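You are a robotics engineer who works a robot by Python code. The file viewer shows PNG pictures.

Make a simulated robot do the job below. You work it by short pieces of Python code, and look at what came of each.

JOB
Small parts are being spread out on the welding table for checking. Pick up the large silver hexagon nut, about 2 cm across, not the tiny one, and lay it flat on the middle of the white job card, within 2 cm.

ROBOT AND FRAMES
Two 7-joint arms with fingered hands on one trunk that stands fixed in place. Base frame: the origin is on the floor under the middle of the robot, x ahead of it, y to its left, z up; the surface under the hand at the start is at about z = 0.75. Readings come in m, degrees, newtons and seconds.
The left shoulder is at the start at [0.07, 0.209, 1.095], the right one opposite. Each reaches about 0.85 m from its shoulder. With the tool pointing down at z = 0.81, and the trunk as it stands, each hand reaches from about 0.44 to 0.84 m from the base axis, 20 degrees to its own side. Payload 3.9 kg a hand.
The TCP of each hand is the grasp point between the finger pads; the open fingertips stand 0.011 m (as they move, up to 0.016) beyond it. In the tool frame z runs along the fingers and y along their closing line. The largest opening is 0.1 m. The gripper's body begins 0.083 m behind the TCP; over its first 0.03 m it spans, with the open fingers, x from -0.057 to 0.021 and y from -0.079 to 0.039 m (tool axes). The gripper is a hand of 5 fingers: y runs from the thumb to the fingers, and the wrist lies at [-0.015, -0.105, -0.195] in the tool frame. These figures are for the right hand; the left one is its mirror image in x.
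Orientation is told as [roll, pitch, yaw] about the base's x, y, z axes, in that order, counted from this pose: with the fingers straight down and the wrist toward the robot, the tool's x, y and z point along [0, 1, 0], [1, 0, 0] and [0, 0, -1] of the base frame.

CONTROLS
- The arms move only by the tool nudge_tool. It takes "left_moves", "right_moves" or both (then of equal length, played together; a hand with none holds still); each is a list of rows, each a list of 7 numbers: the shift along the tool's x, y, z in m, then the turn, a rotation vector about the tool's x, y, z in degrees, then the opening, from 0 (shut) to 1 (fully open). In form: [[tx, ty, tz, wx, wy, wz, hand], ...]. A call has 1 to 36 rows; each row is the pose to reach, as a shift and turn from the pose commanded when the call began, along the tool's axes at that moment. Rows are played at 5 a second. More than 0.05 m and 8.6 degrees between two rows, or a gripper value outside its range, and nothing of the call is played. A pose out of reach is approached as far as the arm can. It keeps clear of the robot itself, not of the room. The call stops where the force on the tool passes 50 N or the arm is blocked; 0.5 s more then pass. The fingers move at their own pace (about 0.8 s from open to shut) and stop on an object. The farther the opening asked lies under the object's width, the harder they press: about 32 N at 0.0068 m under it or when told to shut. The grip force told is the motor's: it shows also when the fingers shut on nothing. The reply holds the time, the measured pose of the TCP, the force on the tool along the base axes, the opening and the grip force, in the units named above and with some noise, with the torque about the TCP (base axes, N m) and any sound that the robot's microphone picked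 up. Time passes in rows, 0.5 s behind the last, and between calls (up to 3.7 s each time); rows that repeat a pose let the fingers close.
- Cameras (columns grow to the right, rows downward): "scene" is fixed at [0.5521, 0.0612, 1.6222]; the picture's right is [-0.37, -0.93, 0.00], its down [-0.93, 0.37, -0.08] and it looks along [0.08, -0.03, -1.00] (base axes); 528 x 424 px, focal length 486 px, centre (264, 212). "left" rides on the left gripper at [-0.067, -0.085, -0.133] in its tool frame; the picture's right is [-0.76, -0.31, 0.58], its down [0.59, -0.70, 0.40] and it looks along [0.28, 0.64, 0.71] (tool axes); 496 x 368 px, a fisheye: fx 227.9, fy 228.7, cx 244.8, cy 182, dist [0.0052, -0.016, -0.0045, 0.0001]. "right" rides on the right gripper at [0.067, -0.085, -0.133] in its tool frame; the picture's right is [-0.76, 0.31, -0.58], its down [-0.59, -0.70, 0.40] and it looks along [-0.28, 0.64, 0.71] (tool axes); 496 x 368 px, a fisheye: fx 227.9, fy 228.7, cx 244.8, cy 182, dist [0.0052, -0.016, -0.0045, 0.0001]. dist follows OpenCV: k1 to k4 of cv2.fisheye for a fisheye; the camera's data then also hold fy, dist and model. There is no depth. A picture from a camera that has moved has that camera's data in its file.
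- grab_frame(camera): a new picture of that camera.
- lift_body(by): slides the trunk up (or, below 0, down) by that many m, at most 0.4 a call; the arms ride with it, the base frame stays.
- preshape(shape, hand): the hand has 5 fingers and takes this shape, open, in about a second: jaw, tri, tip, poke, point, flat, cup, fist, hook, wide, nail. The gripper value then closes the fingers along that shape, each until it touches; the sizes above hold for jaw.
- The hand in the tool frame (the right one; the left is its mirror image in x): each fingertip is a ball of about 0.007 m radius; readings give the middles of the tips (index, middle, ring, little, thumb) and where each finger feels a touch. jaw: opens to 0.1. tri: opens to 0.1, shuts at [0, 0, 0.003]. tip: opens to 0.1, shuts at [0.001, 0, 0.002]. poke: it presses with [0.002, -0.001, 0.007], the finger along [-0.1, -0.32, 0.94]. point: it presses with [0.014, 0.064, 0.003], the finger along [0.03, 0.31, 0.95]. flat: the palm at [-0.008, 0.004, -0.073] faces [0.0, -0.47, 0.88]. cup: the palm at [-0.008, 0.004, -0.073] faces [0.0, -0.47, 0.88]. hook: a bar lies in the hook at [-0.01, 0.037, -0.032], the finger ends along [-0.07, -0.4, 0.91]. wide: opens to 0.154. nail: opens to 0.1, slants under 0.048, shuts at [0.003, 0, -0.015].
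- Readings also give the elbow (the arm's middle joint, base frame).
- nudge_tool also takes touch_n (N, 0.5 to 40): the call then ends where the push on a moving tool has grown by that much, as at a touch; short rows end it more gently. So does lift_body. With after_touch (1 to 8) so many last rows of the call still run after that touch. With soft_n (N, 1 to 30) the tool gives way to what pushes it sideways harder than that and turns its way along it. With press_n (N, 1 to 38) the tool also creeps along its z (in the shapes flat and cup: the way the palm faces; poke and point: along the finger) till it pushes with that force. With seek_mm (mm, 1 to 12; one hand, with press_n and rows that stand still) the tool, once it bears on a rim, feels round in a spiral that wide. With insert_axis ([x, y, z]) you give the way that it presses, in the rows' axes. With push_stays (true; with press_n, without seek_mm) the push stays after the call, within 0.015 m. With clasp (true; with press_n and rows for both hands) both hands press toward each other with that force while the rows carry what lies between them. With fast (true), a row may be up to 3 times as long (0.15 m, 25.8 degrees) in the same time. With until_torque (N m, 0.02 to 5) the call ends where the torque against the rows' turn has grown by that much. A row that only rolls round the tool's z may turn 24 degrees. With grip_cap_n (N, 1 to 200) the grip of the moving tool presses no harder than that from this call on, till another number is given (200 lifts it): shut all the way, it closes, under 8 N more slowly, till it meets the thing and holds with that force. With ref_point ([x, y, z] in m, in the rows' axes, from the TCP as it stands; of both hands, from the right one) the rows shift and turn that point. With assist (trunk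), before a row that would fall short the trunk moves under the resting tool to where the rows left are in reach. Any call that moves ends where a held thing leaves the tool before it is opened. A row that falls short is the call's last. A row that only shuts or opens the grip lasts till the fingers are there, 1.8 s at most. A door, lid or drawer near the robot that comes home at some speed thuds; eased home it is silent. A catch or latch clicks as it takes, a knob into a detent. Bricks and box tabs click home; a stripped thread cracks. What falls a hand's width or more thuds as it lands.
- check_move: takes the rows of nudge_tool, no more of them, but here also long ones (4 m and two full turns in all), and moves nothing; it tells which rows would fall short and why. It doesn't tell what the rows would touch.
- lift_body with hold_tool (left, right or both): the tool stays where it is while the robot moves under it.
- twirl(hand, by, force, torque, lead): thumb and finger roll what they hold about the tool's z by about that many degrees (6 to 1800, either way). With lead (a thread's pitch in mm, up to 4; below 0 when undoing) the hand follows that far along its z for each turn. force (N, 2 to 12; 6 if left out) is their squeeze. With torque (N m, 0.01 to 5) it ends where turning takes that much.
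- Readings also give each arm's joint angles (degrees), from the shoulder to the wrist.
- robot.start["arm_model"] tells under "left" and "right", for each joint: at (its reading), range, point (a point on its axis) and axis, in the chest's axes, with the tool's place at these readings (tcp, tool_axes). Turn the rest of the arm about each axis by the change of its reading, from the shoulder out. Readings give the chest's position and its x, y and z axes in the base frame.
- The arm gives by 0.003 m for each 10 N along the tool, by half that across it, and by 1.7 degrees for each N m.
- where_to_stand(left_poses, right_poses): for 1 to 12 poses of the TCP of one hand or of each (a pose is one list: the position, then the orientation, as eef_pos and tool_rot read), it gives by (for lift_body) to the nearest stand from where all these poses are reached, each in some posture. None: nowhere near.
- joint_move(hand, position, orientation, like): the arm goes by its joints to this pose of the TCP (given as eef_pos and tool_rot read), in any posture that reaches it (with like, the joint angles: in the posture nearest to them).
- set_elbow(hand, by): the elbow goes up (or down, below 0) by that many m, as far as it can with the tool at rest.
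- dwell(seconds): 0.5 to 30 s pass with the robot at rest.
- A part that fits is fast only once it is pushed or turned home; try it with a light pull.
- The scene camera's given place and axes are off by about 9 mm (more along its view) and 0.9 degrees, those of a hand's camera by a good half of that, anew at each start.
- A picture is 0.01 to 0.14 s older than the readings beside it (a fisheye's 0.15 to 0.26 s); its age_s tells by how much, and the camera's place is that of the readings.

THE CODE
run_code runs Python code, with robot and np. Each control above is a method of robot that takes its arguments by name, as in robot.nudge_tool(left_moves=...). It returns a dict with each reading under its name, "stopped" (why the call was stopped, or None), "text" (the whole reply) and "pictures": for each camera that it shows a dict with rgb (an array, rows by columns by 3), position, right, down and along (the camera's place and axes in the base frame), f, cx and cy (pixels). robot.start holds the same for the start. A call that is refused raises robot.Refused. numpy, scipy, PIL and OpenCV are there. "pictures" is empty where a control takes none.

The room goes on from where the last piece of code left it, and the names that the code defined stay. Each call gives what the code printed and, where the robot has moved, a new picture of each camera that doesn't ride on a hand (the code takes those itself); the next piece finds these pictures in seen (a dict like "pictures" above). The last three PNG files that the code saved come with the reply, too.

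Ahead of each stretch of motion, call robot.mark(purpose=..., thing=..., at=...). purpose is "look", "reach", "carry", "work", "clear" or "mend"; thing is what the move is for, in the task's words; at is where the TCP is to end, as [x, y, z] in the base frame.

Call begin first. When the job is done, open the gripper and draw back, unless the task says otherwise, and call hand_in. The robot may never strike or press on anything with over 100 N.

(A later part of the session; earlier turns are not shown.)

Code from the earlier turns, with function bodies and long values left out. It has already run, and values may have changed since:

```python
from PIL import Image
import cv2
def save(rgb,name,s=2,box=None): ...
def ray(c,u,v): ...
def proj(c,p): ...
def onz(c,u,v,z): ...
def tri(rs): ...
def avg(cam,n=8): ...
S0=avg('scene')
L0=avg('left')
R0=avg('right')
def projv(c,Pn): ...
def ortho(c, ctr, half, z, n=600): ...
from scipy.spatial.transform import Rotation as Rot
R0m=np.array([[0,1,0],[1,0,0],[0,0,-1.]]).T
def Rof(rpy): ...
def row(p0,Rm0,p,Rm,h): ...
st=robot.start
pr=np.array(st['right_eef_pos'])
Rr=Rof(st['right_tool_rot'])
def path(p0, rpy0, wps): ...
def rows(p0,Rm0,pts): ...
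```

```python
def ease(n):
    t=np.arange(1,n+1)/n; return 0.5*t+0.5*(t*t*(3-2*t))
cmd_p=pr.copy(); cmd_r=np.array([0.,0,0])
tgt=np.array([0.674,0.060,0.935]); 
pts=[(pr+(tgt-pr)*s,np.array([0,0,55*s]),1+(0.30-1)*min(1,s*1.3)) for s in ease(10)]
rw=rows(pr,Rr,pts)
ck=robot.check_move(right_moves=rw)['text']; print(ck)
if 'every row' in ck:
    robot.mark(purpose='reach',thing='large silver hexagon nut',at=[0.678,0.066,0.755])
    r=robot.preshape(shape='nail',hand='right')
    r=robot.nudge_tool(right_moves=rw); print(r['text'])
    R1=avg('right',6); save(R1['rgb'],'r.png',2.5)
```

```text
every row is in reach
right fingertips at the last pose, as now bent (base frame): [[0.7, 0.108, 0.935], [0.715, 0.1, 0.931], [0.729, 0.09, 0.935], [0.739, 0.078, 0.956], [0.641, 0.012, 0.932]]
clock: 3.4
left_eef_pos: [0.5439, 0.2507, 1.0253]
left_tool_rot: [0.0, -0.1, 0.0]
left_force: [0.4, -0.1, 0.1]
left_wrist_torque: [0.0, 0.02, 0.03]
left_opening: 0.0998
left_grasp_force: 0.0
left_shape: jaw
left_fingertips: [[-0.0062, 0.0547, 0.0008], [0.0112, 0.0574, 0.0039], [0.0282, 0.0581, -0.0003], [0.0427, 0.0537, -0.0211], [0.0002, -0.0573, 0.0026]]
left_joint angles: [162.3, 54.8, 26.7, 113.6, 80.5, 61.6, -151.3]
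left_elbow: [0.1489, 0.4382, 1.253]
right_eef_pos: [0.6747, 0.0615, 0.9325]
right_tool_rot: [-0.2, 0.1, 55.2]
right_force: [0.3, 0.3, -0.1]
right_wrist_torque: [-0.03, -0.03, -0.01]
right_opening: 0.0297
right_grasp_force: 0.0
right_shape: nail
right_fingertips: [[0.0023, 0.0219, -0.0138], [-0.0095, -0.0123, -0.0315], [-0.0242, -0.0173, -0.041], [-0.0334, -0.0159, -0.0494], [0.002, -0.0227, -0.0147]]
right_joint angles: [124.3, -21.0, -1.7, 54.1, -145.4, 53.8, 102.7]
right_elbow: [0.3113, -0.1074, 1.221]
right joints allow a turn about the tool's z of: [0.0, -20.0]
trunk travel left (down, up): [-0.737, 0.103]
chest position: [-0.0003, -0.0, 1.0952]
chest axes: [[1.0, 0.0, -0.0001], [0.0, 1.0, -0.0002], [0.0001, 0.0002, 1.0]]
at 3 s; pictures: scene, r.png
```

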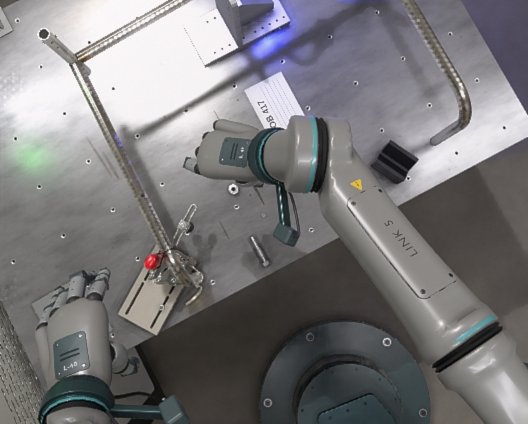

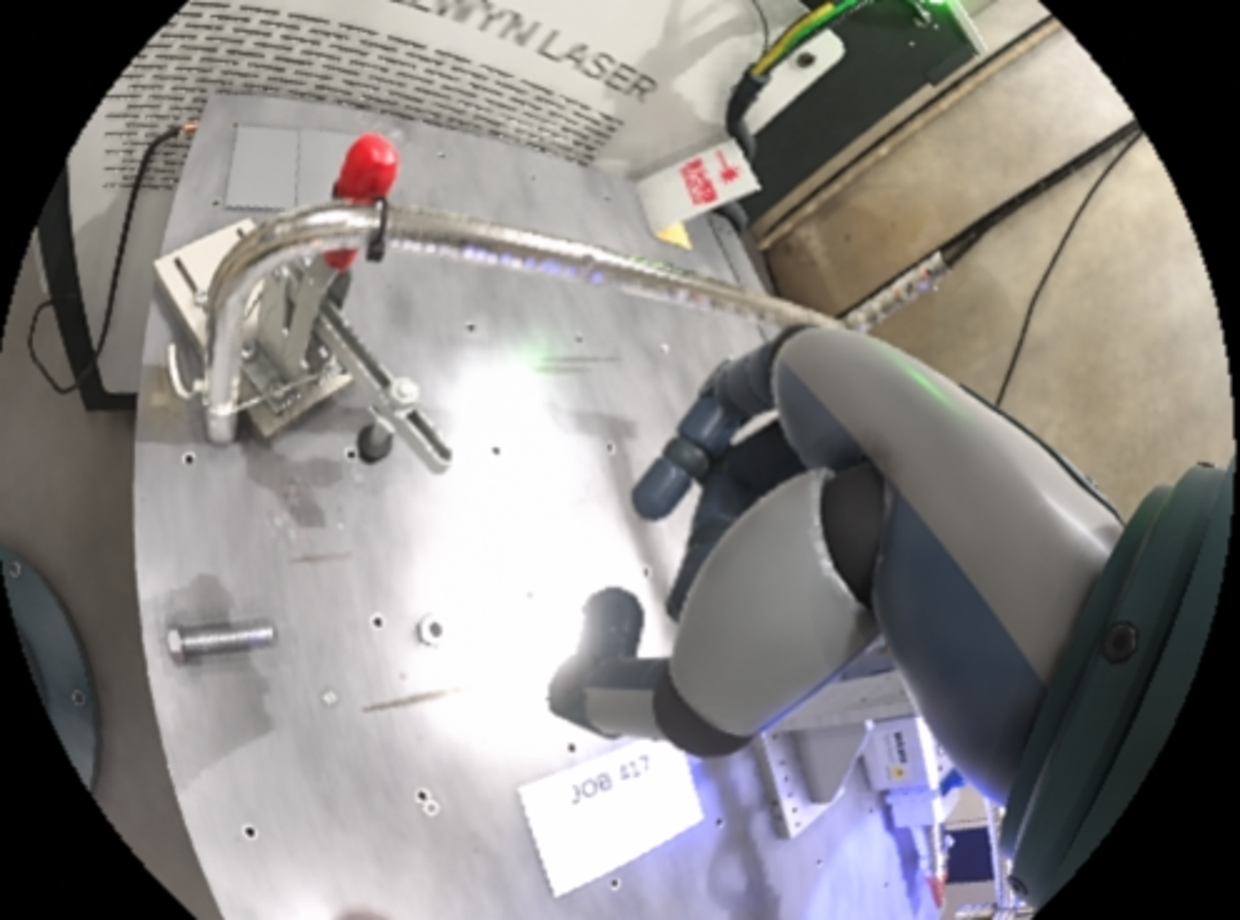

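```python
print({a:b for a,b in R1.items() if a!='rgb'})
print('nut',tri([ray(R0,75.3,88),ray(R1,434/2.5,630/2.5)]), onz(R1,434/2.5,630/2.5,.757))
print('clamp tip',tri([ray(R0,54,19),ray(R1,447/2.5,462/2.5),ray(L0,344,154.5),ray(S0,194,205)]))
im=np.hstack([ortho(R1,(0.678,0.066),0.03,0.757,700)])
Image.fromarray(im).save('o.png')
im=np.hstack([ortho(c,(0.72,0.0),0.17,0.75,700) for c in (S0,R1)])
Image.fromarray(im).save('o2.png')
print(robot.check_move(right_moves=[[0,0,0.05,0,0,0,.3]])['text'])
```

```text
{'position': array([0.5718, 0.0296, 1.0671]), 'right': array([ 0.7952, -0.1779,  0.5796]), 'down': array([ 0.083 , -0.915 , -0.3947]), 'along': array([ 0.6006,  0.3621, -0.7128]), 'f': 227.9, 'cx': 244.8, 'cy': 182.0, 'fy': 228.7, 'dist': array([ 0.0052, -0.016 , -0.0045,  0.0001]), 'model': 'fisheye', 'age_s': 0.225}
nut (array([0.6801, 0.0671, 0.754 ]), [0.0013, 0.0013]) [0.6803 0.0662 0.757 ]
clamp tip (array([0.6555, 0.1323, 0.8694]), [0.0116, 0.012, 0.0114, 0.0063])
every row is in reach
right fingertips at the last pose, as now bent (base frame): [[0.685, 0.078, 0.899], [0.674, 0.044, 0.917], [0.684, 0.032, 0.926], [0.692, 0.027, 0.934], [0.659, 0.041, 0.9]]
at 3 s; pictures: scene, o.png, o2.png
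```

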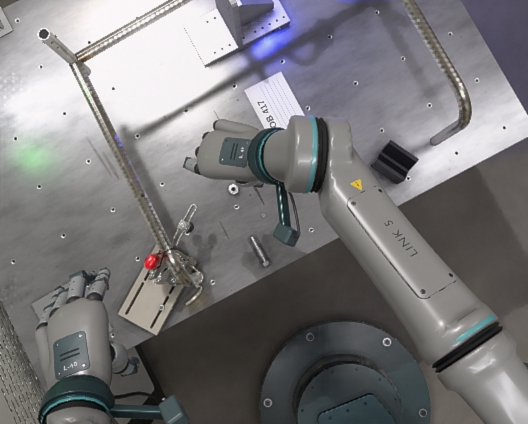

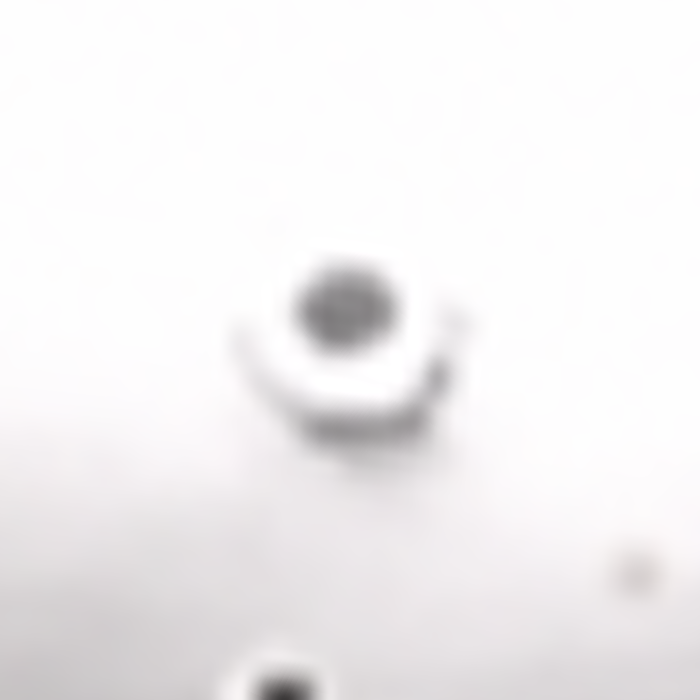

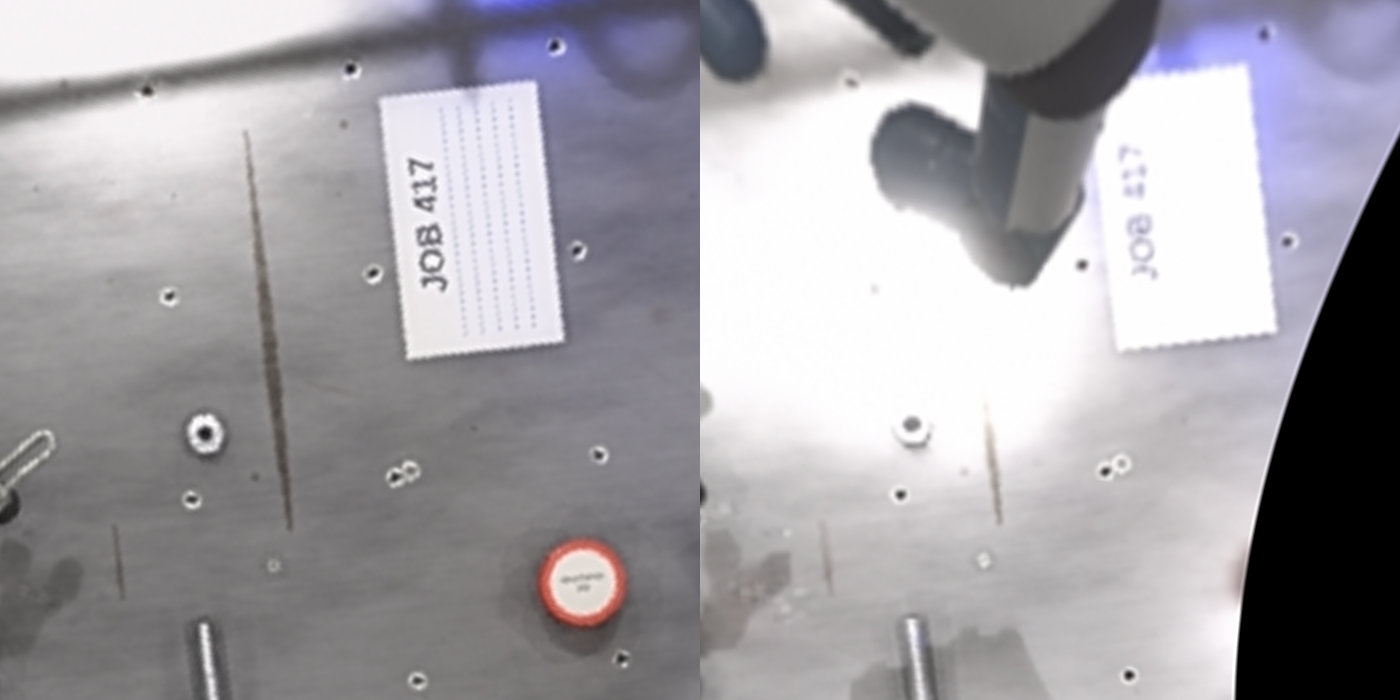

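```python
print('clamp tip',tri([ray(R0,54,39),ray(R1,447/2.5,462/2.5),ray(L0,344,154.5),ray(S0,194,205)]))
robot.mark(purpose='reach',thing='large silver hexagon nut',at=[0.675,0.061,0.833])
r=robot.lift_body(by=-0.1,hold_tool='left'); print(r['text'])
R2=avg('right',6); save(R2['rgb'],'r.png',2.5)
Image.fromarray(ortho(R2,(0.678,0.066),0.03,0.757,700)).save('o.png')
```

```text
clamp tip (array([0.6654, 0.1349, 0.8366]), [0.0002, 0.0012, 0.0031, 0.0036])
clock: 5.5
left_eef_pos: [0.5443, 0.2517, 1.0265]
left_tool_rot: [0.0, -0.1, 0.0]
left_force: [-0.7, -0.5, -0.8]
left_wrist_torque: [0.0, 0.0, 0.0]
left_opening: 0.0998
left_grasp_force: 0.2
left_shape: jaw
left_fingertips: [[-0.0062, 0.0547, 0.0008], [0.0112, 0.0574, 0.0039], [0.0282, 0.0581, -0.0003], [0.0427, 0.0537, -0.0211], [0.0002, -0.0573, 0.0026]]
left_joint angles: [166.9, 49.7, 32.5, 103.1, 90.7, 73.1, -164.9]
left_elbow: [0.139, 0.4192, 1.1812]
right_eef_pos: [0.6748, 0.0589, 0.8341]
right_tool_rot: [-0.2, -0.1, 55.1]
right_force: [0.2, -0.9, 0.9]
right_wrist_torque: [0.0, 0.01, -0.05]
right_opening: 0.0298
right_grasp_force: 0.1
right_shape: nail
right_fingertips: [[0.0023, 0.0219, -0.0138], [-0.0095, -0.0123, -0.0315], [-0.0242, -0.0173, -0.041], [-0.0334, -0.0159, -0.0494], [0.002, -0.0227, -0.0147]]
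right_joint angles: [124.6, -20.0, 0.0, 54.4, -147.2, 53.0, 103.5]
right_elbow: [0.3099, -0.1125, 1.1231]
trunk travel left (down, up): [-0.637, 0.203]
chest position: [0.0004, -0.0007, 0.9939]
chest axes: [[1.0, 0.0, -0.0001], [0.0, 1.0, 0.0], [0.0001, 0.0, 1.0]]
at 6 s; pictures: scene, r.png, o.png
```

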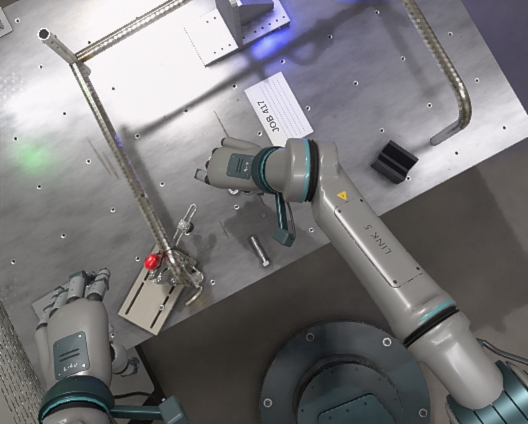

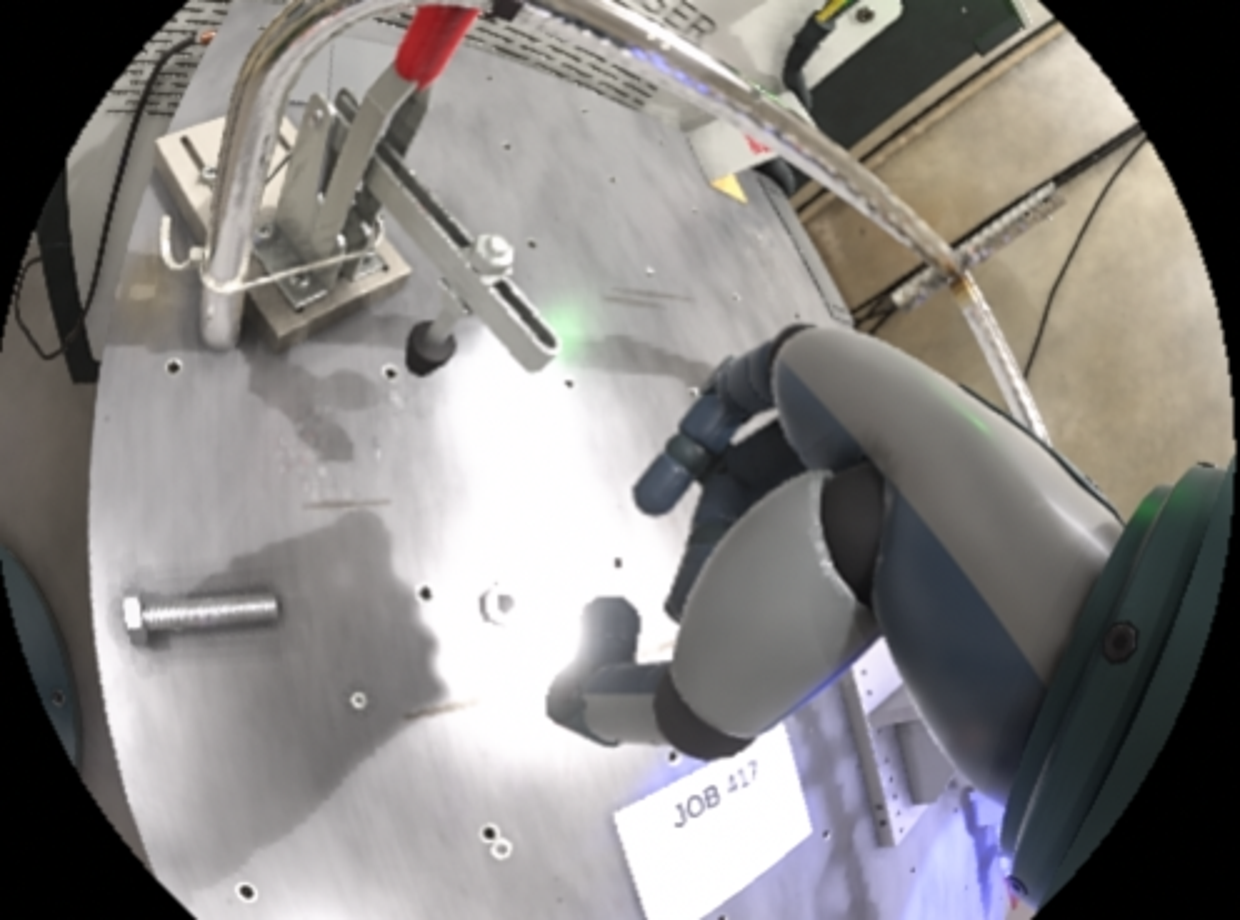

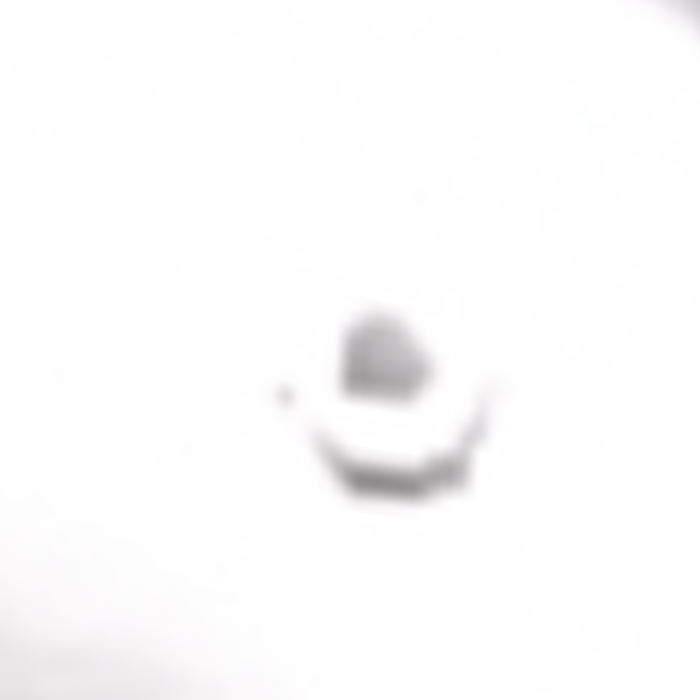

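```python
from scipy.optimize import least_squares
def dark(c,uv,rad=4):
    g=c['rgb'].astype(float).mean(2); u,v=int(uv[0]),int(uv[1])
    if u<rad+3 or v<rad+3 or u>=g.shape[1]-rad-4 or v>=g.shape[0]-rad-4: return None
    w=g[v-rad:v+rad+1,u-rad:u+rad+1]; j,i=np.unravel_index(w.argmin(),w.shape); u+=i-rad; v+=j-rad
    w=g[v-2:v+3,u-2:u+3]; big=g[v-5:v+6,u-5:u+6]
    if big.size<121: return None
    bg=np.median(big); con=bg-w.min()
    ring=np.r_[big[0],big[-1],big[:,0],big[:,-1]]
    if con<35 or ring.std()>14: return None
    wt=np.clip(bg-0.25*con-w,0,None); yy,xx=np.mgrid[-2:3,-2:3]
    return np.array([u+.5+(wt*xx).sum()/wt.sum(),v+.5+(wt*yy).sum()/wt.sum()])
h0=onz(S0,591/2.5,517/2.5,.75); h1=onz(S0,834/2.5,389/2.5,.75); 
ang=np.arctan2(*(h0-h1)[[1,0]])-np.pi/2; print(h0,np.linalg.norm(h0-h1),np.degrees(ang))
def gp(g,i,j):
    a=g[3]; return np.array([g[0]+g[4]*(i*np.cos(a)-j*np.sin(a)),g[1]+g[4]*(i*np.sin(a)+j*np.cos(a)),g[2]])
g0=np.array([h0[0]+.001,h0[1]-.003,.748,ang,.1])
views={'S0':(S0,0),'L0':(L0,1),'R0':(R0,2),'R1':(R1,2),'R2':(R2,2)}
obs=[]
for nm,(c,k) in views.items():
    for i in range(-1,3):
        for j in range(-4,4):
            uv=proj(c,gp(g0,i,j)); d=dark(c,uv)
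            if d is not None: obs.append((nm,i,j,d))
print({nm:sum(o[0]==nm for o in obs) for nm in views})
def adj(c,m,e=np.zeros(6)):
    A=np.stack([c['right'],c['down'],c['along']],1); U,_,Vt=np.linalg.svd(A); A=U@Vt
    A2=A@Rot.from_rotvec(m[3:]+e[3:]).as_matrix(); d=dict(c)
    d['position']=c['position']+A@(m[:3]+e[:3]); d['right'],d['down'],d['along']=A2.T; return d
def cams(x):
    return {nm:adj(c,x[5+6*k:11+6*k],x[23+6*n:29+6*n]) for n,(nm,(c,k)) in enumerate(views.items())}
def res(x):
    C=cams(x); out=[]
    for nm,i,j,d in obs: out+=list((proj(C[nm],gp(x,i,j))-d)/0.35)
    out+=list(x[5:8]/.006)+list(x[8:11]/.01)
    for k in (1,2): out+=list(x[5+6*k:8+6*k]/.003)+list(x[8+6*k:11+6*k]/.006)
    for n in range(len(views)): out+=list(x[23+6*n:26+6*n]/.0007)+list(x[26+6*n:29+6*n]/.002)
    out.append((x[4]-.1)/.0005)
    return np.array(out)
x0=np.r_[g0,np.zeros(18+6*len(views))]
sol=least_squares(res,x0,loss='soft_l1',x_scale=0.003)
rr=np.linalg.norm(res(sol.x)[:2*len(obs)].reshape(-1,2),axis=1)*.35
obs=[o for o,e in zip(obs,rr) if e<1.2]
sol=least_squares(res,sol.x,x_scale=0.003); x=sol.x
print(len(obs),np.sqrt(np.mean((res(x)[:2*len(obs)]*.35)**2)))
print(x[:5],'\n',x[5:23].reshape(3,6),'\n',x[23:].reshape(-1,6)); print('sd',np.sqrt(np.diag(np.linalg.inv(sol.jac.T@sol.jac)))[:5])
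C=cams(x); zt=x[2]
im=np.hstack([ortho(C[n],(0.678,0.066),0.02,zt+.008,400) for n in ('S0','L0','R1','R2')])
for k in range(4): cv2.drawMarker(im,(200+400*k,200),(255,0,0),cv2.MARKER_CROSS,400,1)
Image.fromarray(im).save('o.png')
im=R2['rgb'].copy(); im=cv2.resize(im,None,fx=6,fy=6,interpolation=cv2.INTER_CUBIC)
Rm=Rof(r['right_tool_rot']); pp=np.array(r['right_eef_pos'])
for t in (r['right_fingertips'][0],r['right_fingertips'][4]):
    for c,col in ((R2,(255,0,0)),(C['R2'],(0,255,0))):
        q=pp+Rm@np.array(t); uv=proj(c,q)*6; cv2.circle(im,tuple(int(a) for a in uv),int(6*228*.007/np.linalg.norm(q-c['position'])),col,1)
Image.fromarray(im[160*6:310*6,170*6:330*6]).save('r.png')
```

```text
[0.6474 0.077  0.75  ] 0.19947546133182256 6.380000278012588
{'S0': 19, 'L0': 12, 'R0': 9, 'R1': 9, 'R2': 7}
56 0.17748545246208067
[0.6447 0.0725 0.7499 0.1069 0.0998] 
 [[ 0.0065 -0.0038 -0.0026 -0.0054 -0.0016  0.0023]
 [-0.0018  0.0017  0.0005 -0.0022  0.0063 -0.003 ]
 [-0.002  -0.0022  0.0008 -0.0043 -0.0025  0.0013]] 
 [[ 0.0001 -0.0001 -0.     -0.0002 -0.0001  0.0001]
 [-0.0001  0.0001  0.     -0.0002  0.0007 -0.0003]
 [ 0.0002 -0.0003 -0.0001  0.0018  0.0004 -0.0016]
 [-0.0009  0.0007 -0.0009 -0.0036 -0.0021  0.0033]
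 [ 0.0006 -0.0005  0.001   0.0014  0.0014 -0.0015]]
sd [0.0016 0.0015 0.0026 0.0038 0.0004]
at 6 s; pictures: o.png, r.png
```

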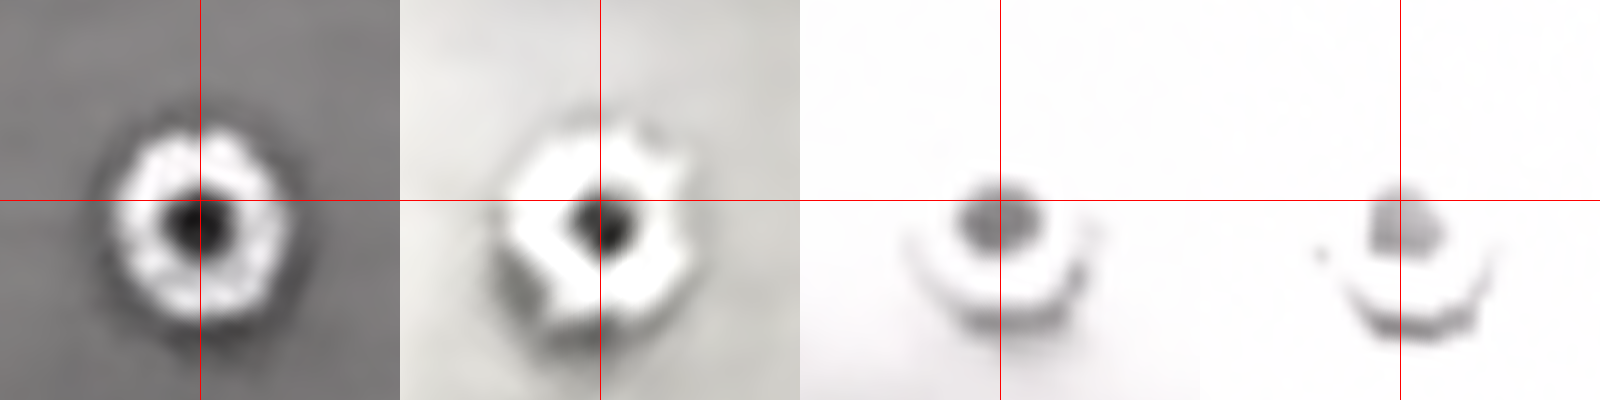

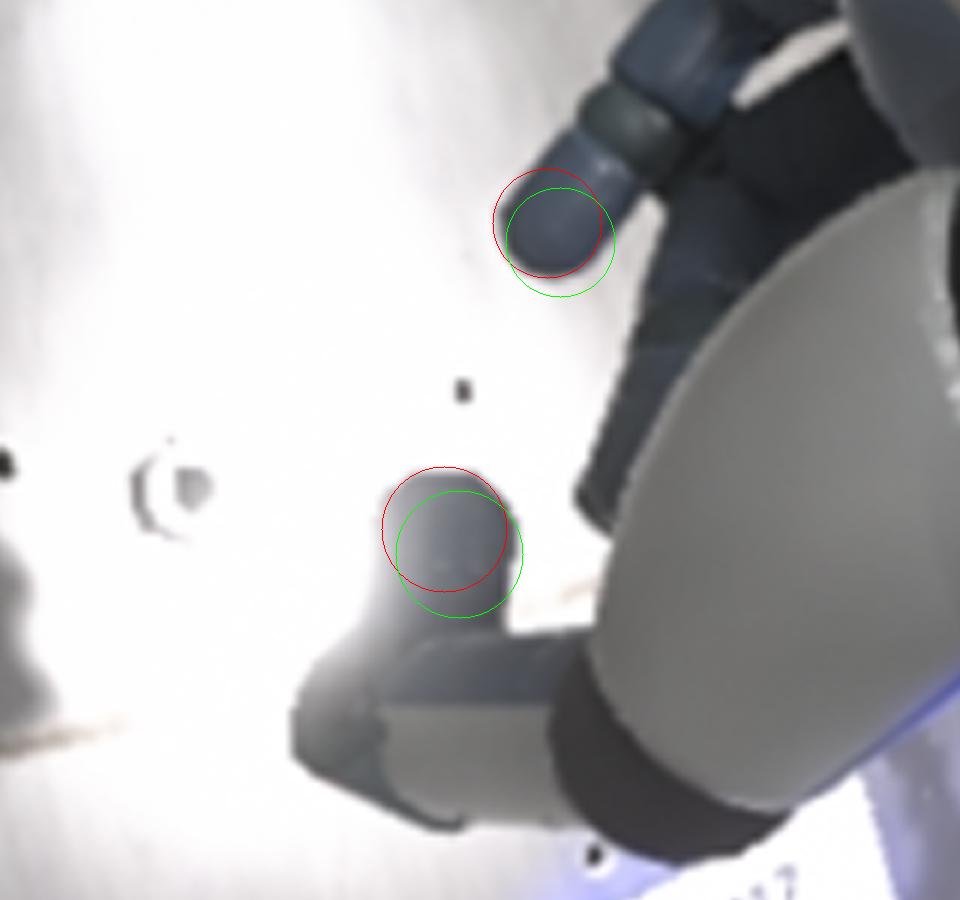

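```python
tipobs=[(pp+Rm@np.array(r['right_fingertips'][0]),np.array([170+551/6,160+225/6])),(pp+Rm@np.array(r['right_fingertips'][4]),np.array([170+450/6,160+533/6]))]
def res2(x):
    c=adj(R2,x[17:23]); return np.r_[res(x),np.concatenate([(proj(c,q)-uv)/.6 for q,uv in tipobs])]
sol=least_squares(res2,x,x_scale=0.003); x=sol.x
print(x[:5],'\n',x[5:23].reshape(3,6),'\n',x[23:].reshape(-1,6),res2(x)[-4:]); print('sd',np.sqrt(np.diag(np.linalg.inv(sol.jac.T@sol.jac)))[:5])
C=cams(x); zt=x[2]
im=np.hstack([ortho(C[n],(0.678,0.066),0.02,zt+.008,400) for n in ('S0','L0','R1','R2')])
for k in range(4): cv2.drawMarker(im,(200+400*k,200),(255,0,0),cv2.MARKER_CROSS,400,1)
Image.fromarray(im).save('o.png')
nut=onz(C['S0'],*dark(S0,(233,189),2) if dark(S0,(233,189),2) is not None else (233.3,189.0),zt+.008); print('nut',nut)
cc=np.array([onz(C['S0'],u/2.5,v/2.5,zt) for u,v in [(611,226),(702,180),(783,329),(693,377)]]); card=cc.mean(0); print(cc,card)
for yn in (55,58,60):
  for yc in (0,10,15):
    pts=path(pp,[0,0,55],[([nut[0],nut[1],zt-.007],[0,0,yn],.3,4),([nut[0],nut[1],0.79],[0,0,yn],.3,2),([card[0],card[1],0.78],[0,0,yc],.3,8),([card[0],card[1],zt-.007],[0,0,yc],.3,2)])
    print(yn,yc,robot.check_move(right_moves=rows(pp,Rm,pts))['text'].split('\n')[0][:200])
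```

```text
[0.6457 0.0709 0.7505 0.104  0.0999] 
 [[ 0.0074 -0.0047 -0.0045 -0.005  -0.0014  0.0052]
 [-0.002   0.0004 -0.     -0.      0.0069 -0.0014]
 [-0.0002 -0.0013  0.0001 -0.0058 -0.0015  0.0035]] 
 [[ 0.0001 -0.0001 -0.0001 -0.0002 -0.0001  0.0002]
 [-0.0001  0.     -0.     -0.      0.0008 -0.0002]
 [ 0.0002 -0.0005  0.0001  0.0022  0.0006 -0.0014]
 [-0.001   0.0007 -0.001  -0.0038 -0.0023  0.0034]
 [ 0.0004 -0.0005  0.0009  0.0013  0.0011 -0.0016]] [0.1965 0.233  0.1285 0.0035]
sd [0.0012 0.0007 0.0019 0.0028 0.0004]
nut [0.6768 0.0645 0.7585]
[[ 0.8406 -0.0218  0.7505]
 [ 0.8479 -0.0972  0.7505]
 [ 0.7218 -0.1102  0.7505]
 [ 0.7134 -0.0357  0.7505]] [ 0.7809 -0.0662  0.7505]
55 0 every row is in reach
55 10 every row is in reach
55 15 every row is in reach
58 0 every row is in reach
58 10 every row is in reach
58 15 every row is in reach
60 0 every row is in reach
60 10 every row is in reach
60 15 every row is in reach
at 6 s; pictures: scene, o.png
```

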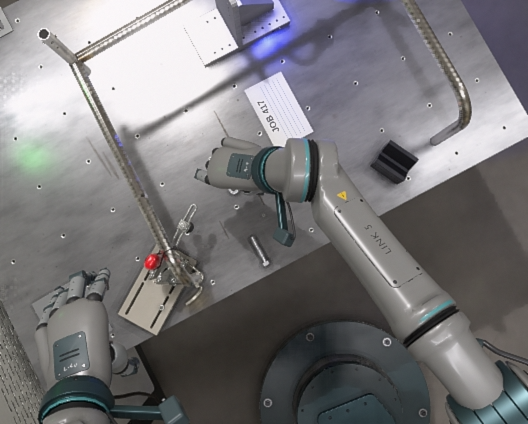

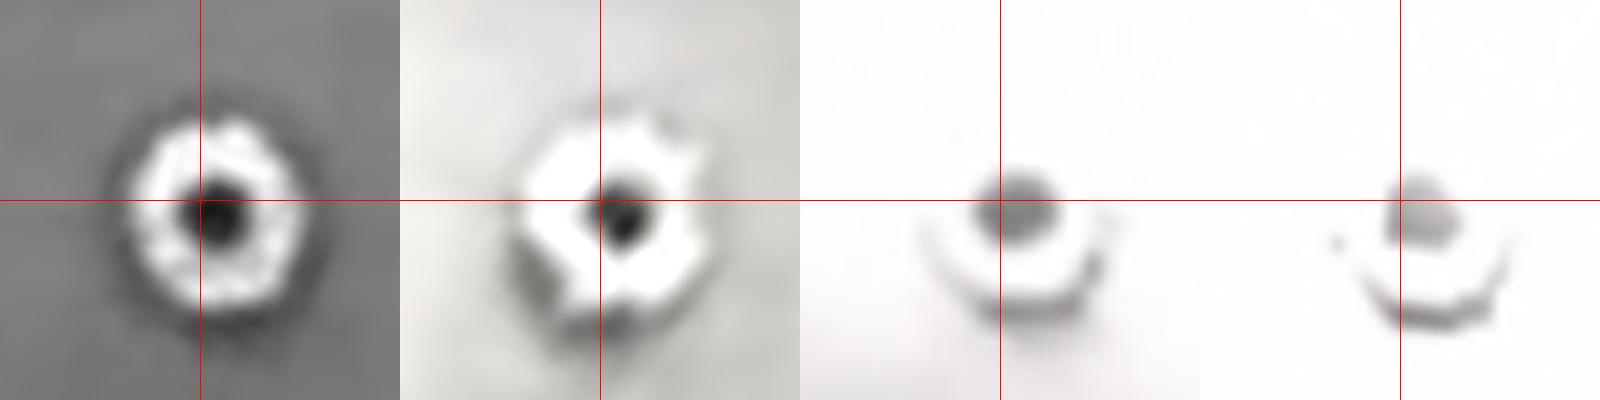

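```python
YAW=58
tipmid=np.array([0.0022,-0.0004,-0.0143])
Rg=Rof([0,0,YAW])
g=np.array([nut[0],nut[1],0])-Rg@tipmid; g[2]=0.753; print(g)
p0=np.array([0.6745,0.0593,0.8345]); Rm0=Rof([0,0,55])
pts=[]
for s in ease(5):
    q=min(1,s*1.5); p=p0+(g-p0)*np.array([q,q,s]); pts.append((p,[0,0,55+(YAW-55)*q],0.30))
robot.mark(purpose='reach',thing='large silver hexagon nut',at=[float(g[0]),float(g[1]),0.744])
r=robot.nudge_tool(right_moves=rows(p0,Rm0,pts)); 
def show(r): print('\n'.join(l for l in r['text'].split('\n') if not l.startswith('left_')))
show(r)
R3=avg('right',6); C3=adj(R3,x[17:23])
save(R3['rgb'],'r.png',6,(170,160,330,310))
im=ortho(C3,nut,0.035,zt+.008,700)
pp=np.array(r['right_eef_pos']); Rm=Rof(r['right_tool_rot'])
for t in (r['right_fingertips'][0],r['right_fingertips'][4]):
    q=pp+Rm@np.array(t); print(q); cv2.circle(im,(int(350-(q[1]-nut[1])*1e4),int(350-(q[0]-nut[0])*1e4)),70,(0,255,0),1)
cv2.drawMarker(im,(350,350),(255,0,0),cv2.MARKER_CROSS,200,1); Image.fromarray(im).save('o.png')
```

```text
[0.6789 0.0636 0.753 ]
clock: 6.9
right_eef_pos: [0.6787, 0.0639, 0.7522]
right_tool_rot: [0.0, 0.2, 57.9]
right_force: [-0.6, 0.3, 0.7]
right_wrist_torque: [0.0, 0.03, -0.01]
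right_opening: 0.0298
right_grasp_force: 0.1
right_shape: nail
right_fingertips: [[0.0023, 0.0219, -0.0138], [-0.0095, -0.0123, -0.0315], [-0.0242, -0.0173, -0.041], [-0.0334, -0.0159, -0.0494], [0.002, -0.0227, -0.0147]]
right_joint angles: [112.9, -19.8, -1.0, 48.7, -144.5, 48.9, 98.4]
right_elbow: [0.33, -0.1126, 1.0708]
right joints allow a turn about the tool's z of: [0.0, -20.0]
trunk travel left (down, up): [-0.637, 0.203]
chest position: [0.0004, -0.0007, 0.994]
chest axes: [[1.0, 0.0, -0.0002], [0.0, 1.0, 0.0], [0.0002, 0.0, 1.0]]
[0.6884 0.0837 0.7659]
[0.665  0.0458 0.767 ]
at 7 s; pictures: scene, r.png, o.png
```

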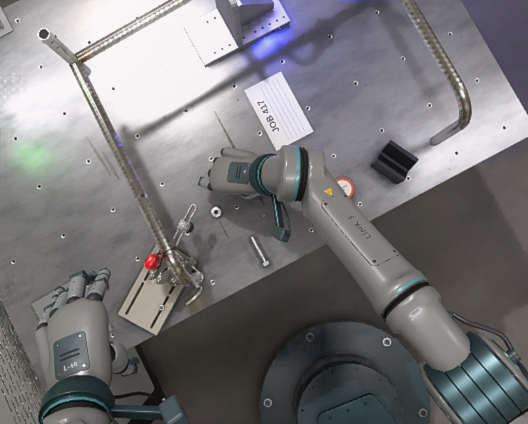

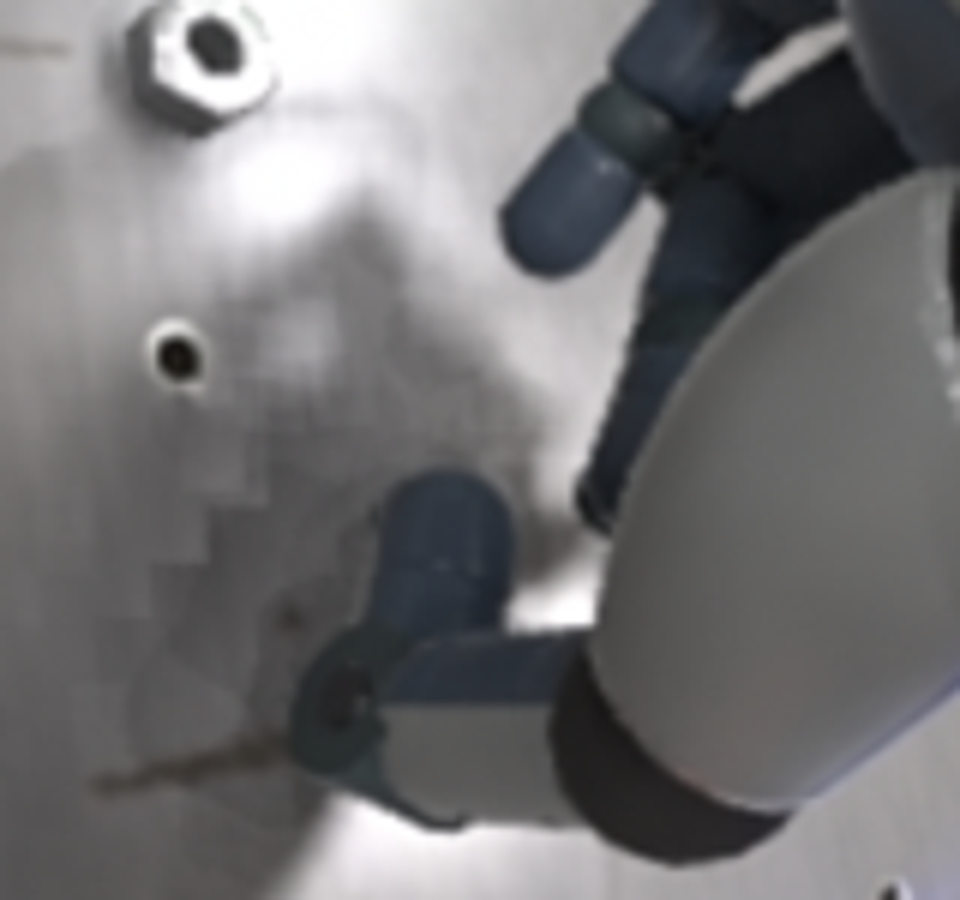

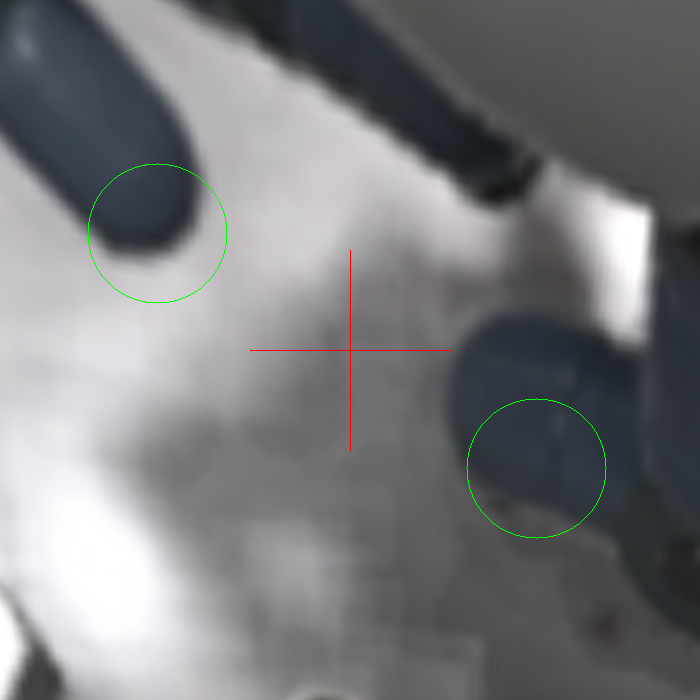

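```python
S3=avg('scene',6); R3=avg('right',6); L3=avg('left',6)
CS3=adj(S3,x[5:11]); C3=adj(R3,x[17:23]); CL3=adj(L3,x[11:17])
n2=onz(CS3,216.3,212.3,zt+.008); print(n2, onz(C3,170+215/6,160+45/6,zt+.008))
im=np.hstack([ortho(c,n2,0.025,zt+.008,500) for c in (CS3,CL3,C3)])
for k in range(3): cv2.drawMarker(im,(250+500*k,250),(255,0,0),cv2.MARKER_CROSS,30,1)
Image.fromarray(im).save('o.png')
save(R3['rgb'],'r.png',2.5); save(S3['rgb'],'s.png',7,(150,130,310,290))
```

```text
[0.6491 0.1082 0.7585] [0.6469 0.1058 0.7585]
at 7 s; pictures: o.png, r.png, s.png
```

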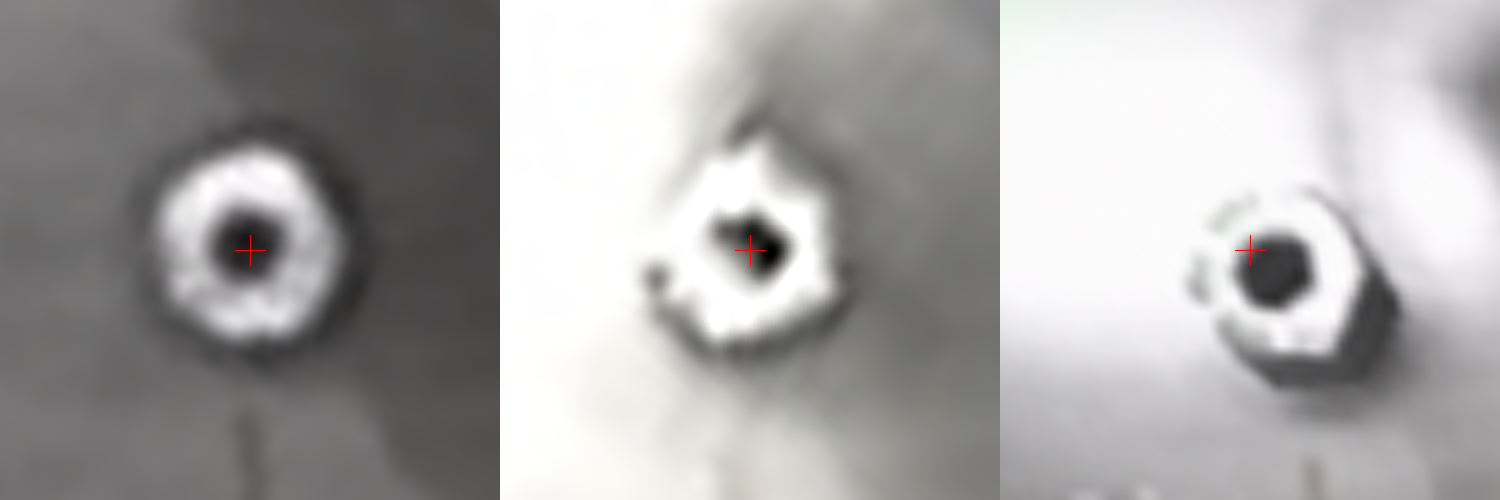

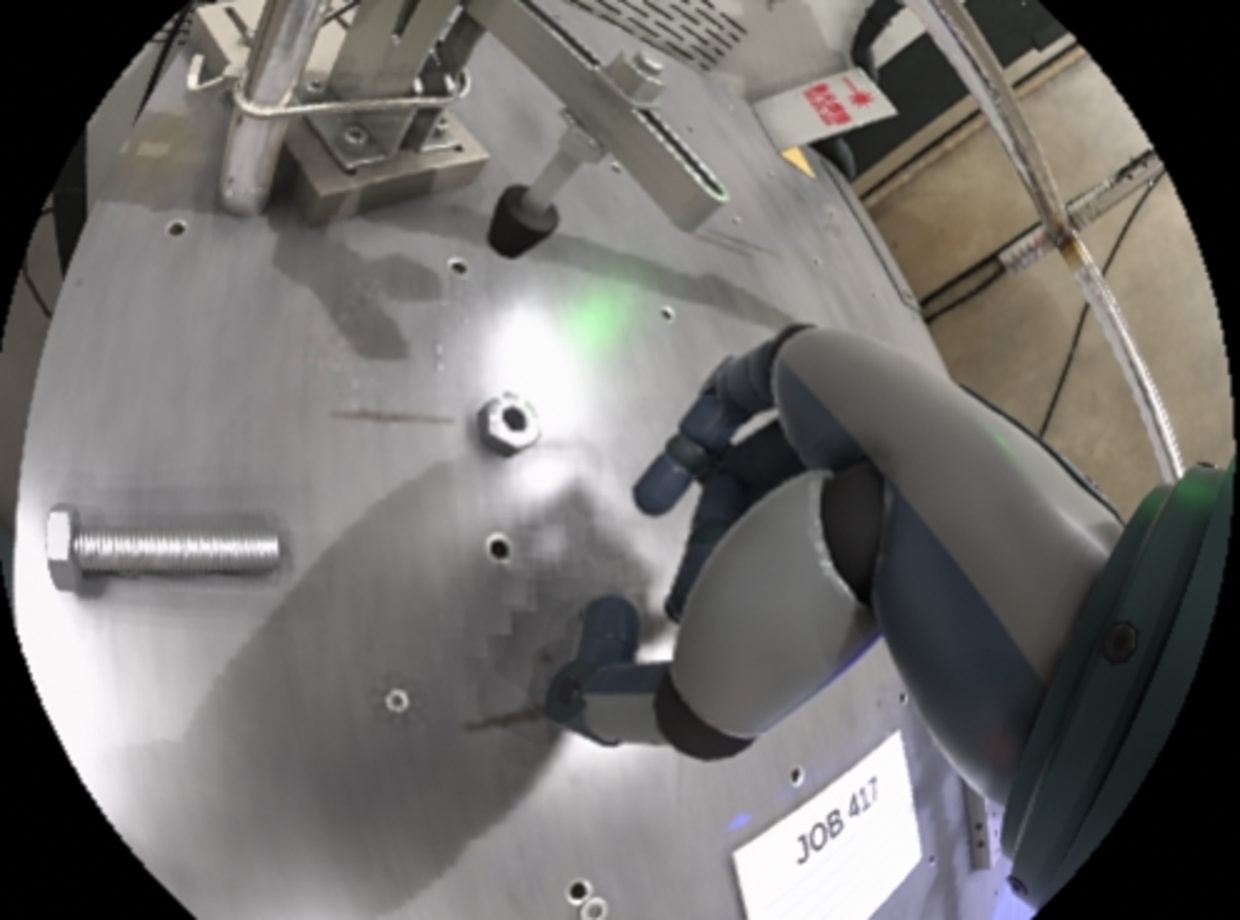

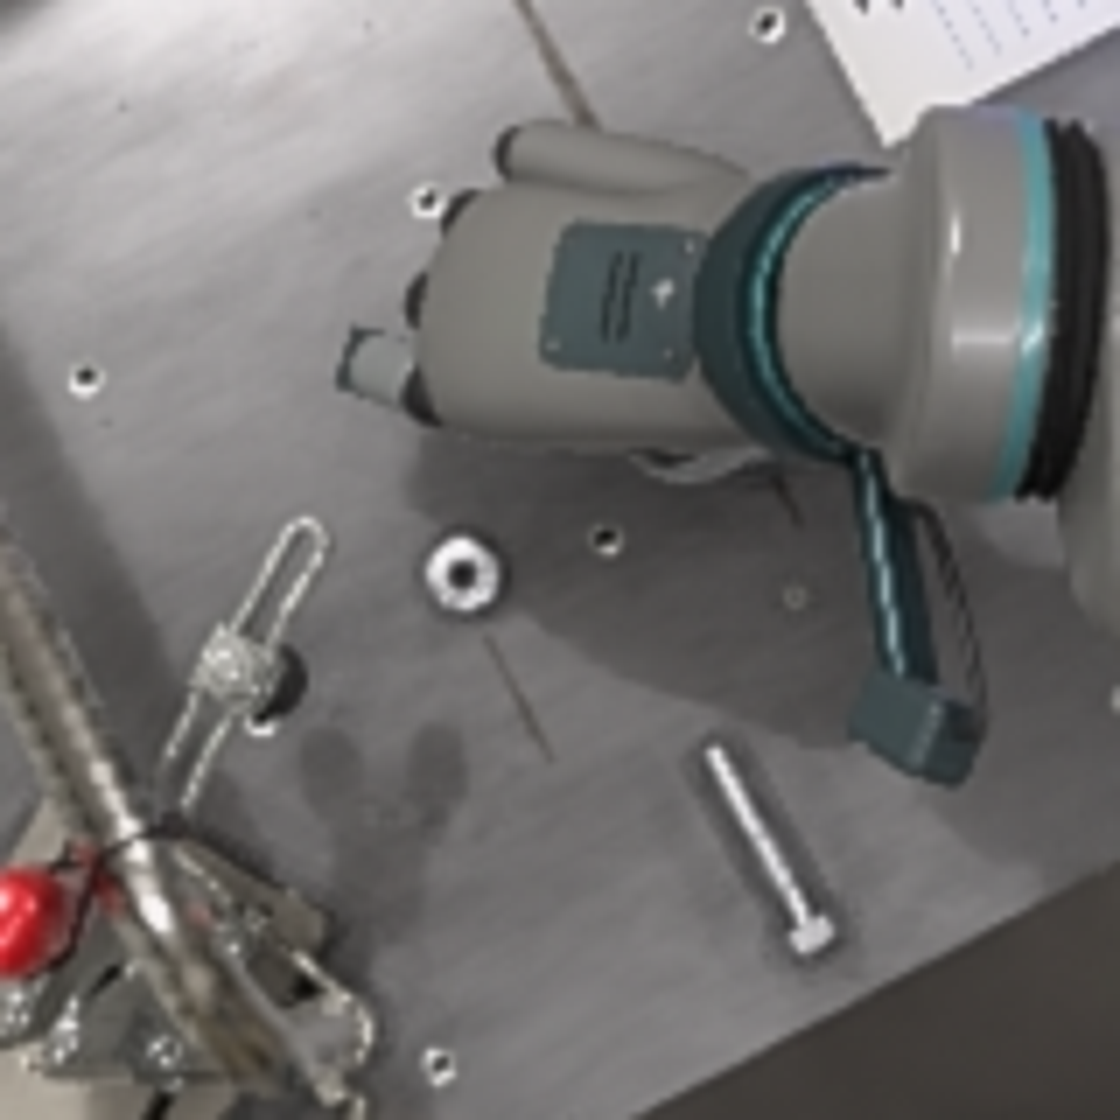

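```python
for i,j in ((0,0),(0,-1),(0,1),(1,1),(1,-1),(-1,1)):
    uv=proj(C3,gp(x,i,j)); d=dark(R3,uv,7)
    print(i,j,uv,d, None if d is None else onz(C3,*d,zt)-gp(x,i,j))
# refit with R3
views['R3']=(R3,2)
for i,j,uv in ((0,0,(499,548)),(0,-1,(578,889)),(0,1,(459,266)),(1,-1,(796,775)),(-1,1,(176,228)),(1,1,(668,313))):
    d=dark(R3,np.array(uv)/2.5,2)
    obs.append(('R3',i,j,d if d is not None else np.array(uv)/2.5))
sol=least_squares(res2,np.r_[x,np.zeros(6)],x_scale=0.003,loss='soft_l1'); x=sol.x
print(x[:5],'\n',x[5:23].reshape(3,6),'\n',x[23:].reshape(-1,6),res2(x)[-4:])
C=cams(x); zt=x[2]
n2=onz(C['S0'],216.3,212.3,zt+.008); print(n2, onz(C['R3'],170+215/6,160+45/6,zt+.008))
def T(**k): return tri([ray(C[n],u/2.5,v/2.5) for n,(u,v) in k.items()])
ob={}
ob['tip top']=T(R3=(725,193),R2=(555,349),R1=(450,459),S0=(487,512))
ob['tip bottom']=T(R3=(694,230),R2=(536,371),R1=(440,472))
ob['spindle top']=T(R3=(648,65),R2=(496,245),R1=(403,388),S0=(454,561))
ob['rubber bottom']=T(R3=(510,250),R2=(425,368),R1=(370,457))
ob['foot']=T(R3=(240,200),R2=(220,338),R1=(222,433))
ob['wire on tube']=T(R3=(262,108),R2=(225,285),R1=(222,408))
ob['tie']=T(R1=(378,226),R2=(505,2),S0=(420,625))
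for k,v in ob.items(): print(k,v)
for uv in ((225,300),(260,245),(310,222)):
    o,d=ray(C['R1'],uv[0]/2.5,uv[1]/2.5); print(o+d*(0.18-o[1])/d[1])
print('cam box',onz(C['S0'],150+915/7,130+725/7,.895), R3['position'])
```

```text
0 0 [203.1933 217.8655] None None
0 -1 [236.1659 356.8722] None None
0 1 [185.7656 104.029 ] [183.3287 107.1529] [-0.0023 -0.0045  0.    ]
1 1 [269.5734 123.3265] [266.5531 126.0867] [-0.006  -0.0059  0.    ]
1 -1 [322.6993 309.0193] [318.0968 310.0271] [-0.0072  0.0012  0.    ]
-1 1 [70.9039 88.4198] [71.5457 91.8746] [ 0.0018 -0.0034  0.    ]
[0.6467 0.0715 0.7468 0.1038 0.1006] 
 [[ 0.0071 -0.0049 -0.006  -0.0048 -0.0017  0.0054]
 [-0.0022  0.0014  0.001  -0.0005  0.0072 -0.0012]
 [-0.0002 -0.0009  0.0009 -0.0044 -0.0014  0.0016]] 
 [[ 0.0001 -0.0001 -0.0001 -0.0002 -0.0001  0.0002]
 [-0.0001  0.0001  0.0001 -0.0001  0.0005 -0.0001]
 [ 0.0001 -0.      0.0004 -0.0001  0.0005 -0.0003]
 [-0.0018  0.0005 -0.0003 -0.0058 -0.0018  0.0054]
 [-0.0002 -0.0002  0.0023  0.      0.     -0.0003]
 [ 0.0018 -0.0004 -0.0016  0.0031  0.0005 -0.0014]] [ 0.2278  0.0283 -0.1251  0.072 ]
[0.65   0.1089 0.7548] [0.6509 0.1092 0.7548]
tip top (array([0.6649, 0.132 , 0.8383]), [0.0004, 0.0005, 0.0011, 0.0006])
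tip bottom (array([0.6643, 0.1303, 0.826 ]), [0.0012, 0.0002, 0.0012])
spindle top (array([0.6415, 0.1623, 0.8466]), [0.0005, 0.0003, 0.0017, 0.0011])
rubber bottom (array([0.6427, 0.1595, 0.7732]), [0.0003, 0.0009, 0.001])
foot (array([0.5545, 0.1783, 0.7477]), [0.0007, 0.0004, 0.0006])
wire on tube (array([0.5554, 0.1731, 0.7893]), [0.0002, 0.0002, 0.0001])
tie (array([0.6075, 0.1848, 0.9169]), [0.002, 0.0018, 0.0008])
[0.5535 0.18   0.8692]
[0.5647 0.18   0.904 ]
[0.581  0.18   0.9195]
cam box [0.5684 0.0215 0.895 ] [0.5775 0.0287 0.8859]
at 7 s; pictures: none, as the robot has not moved
```

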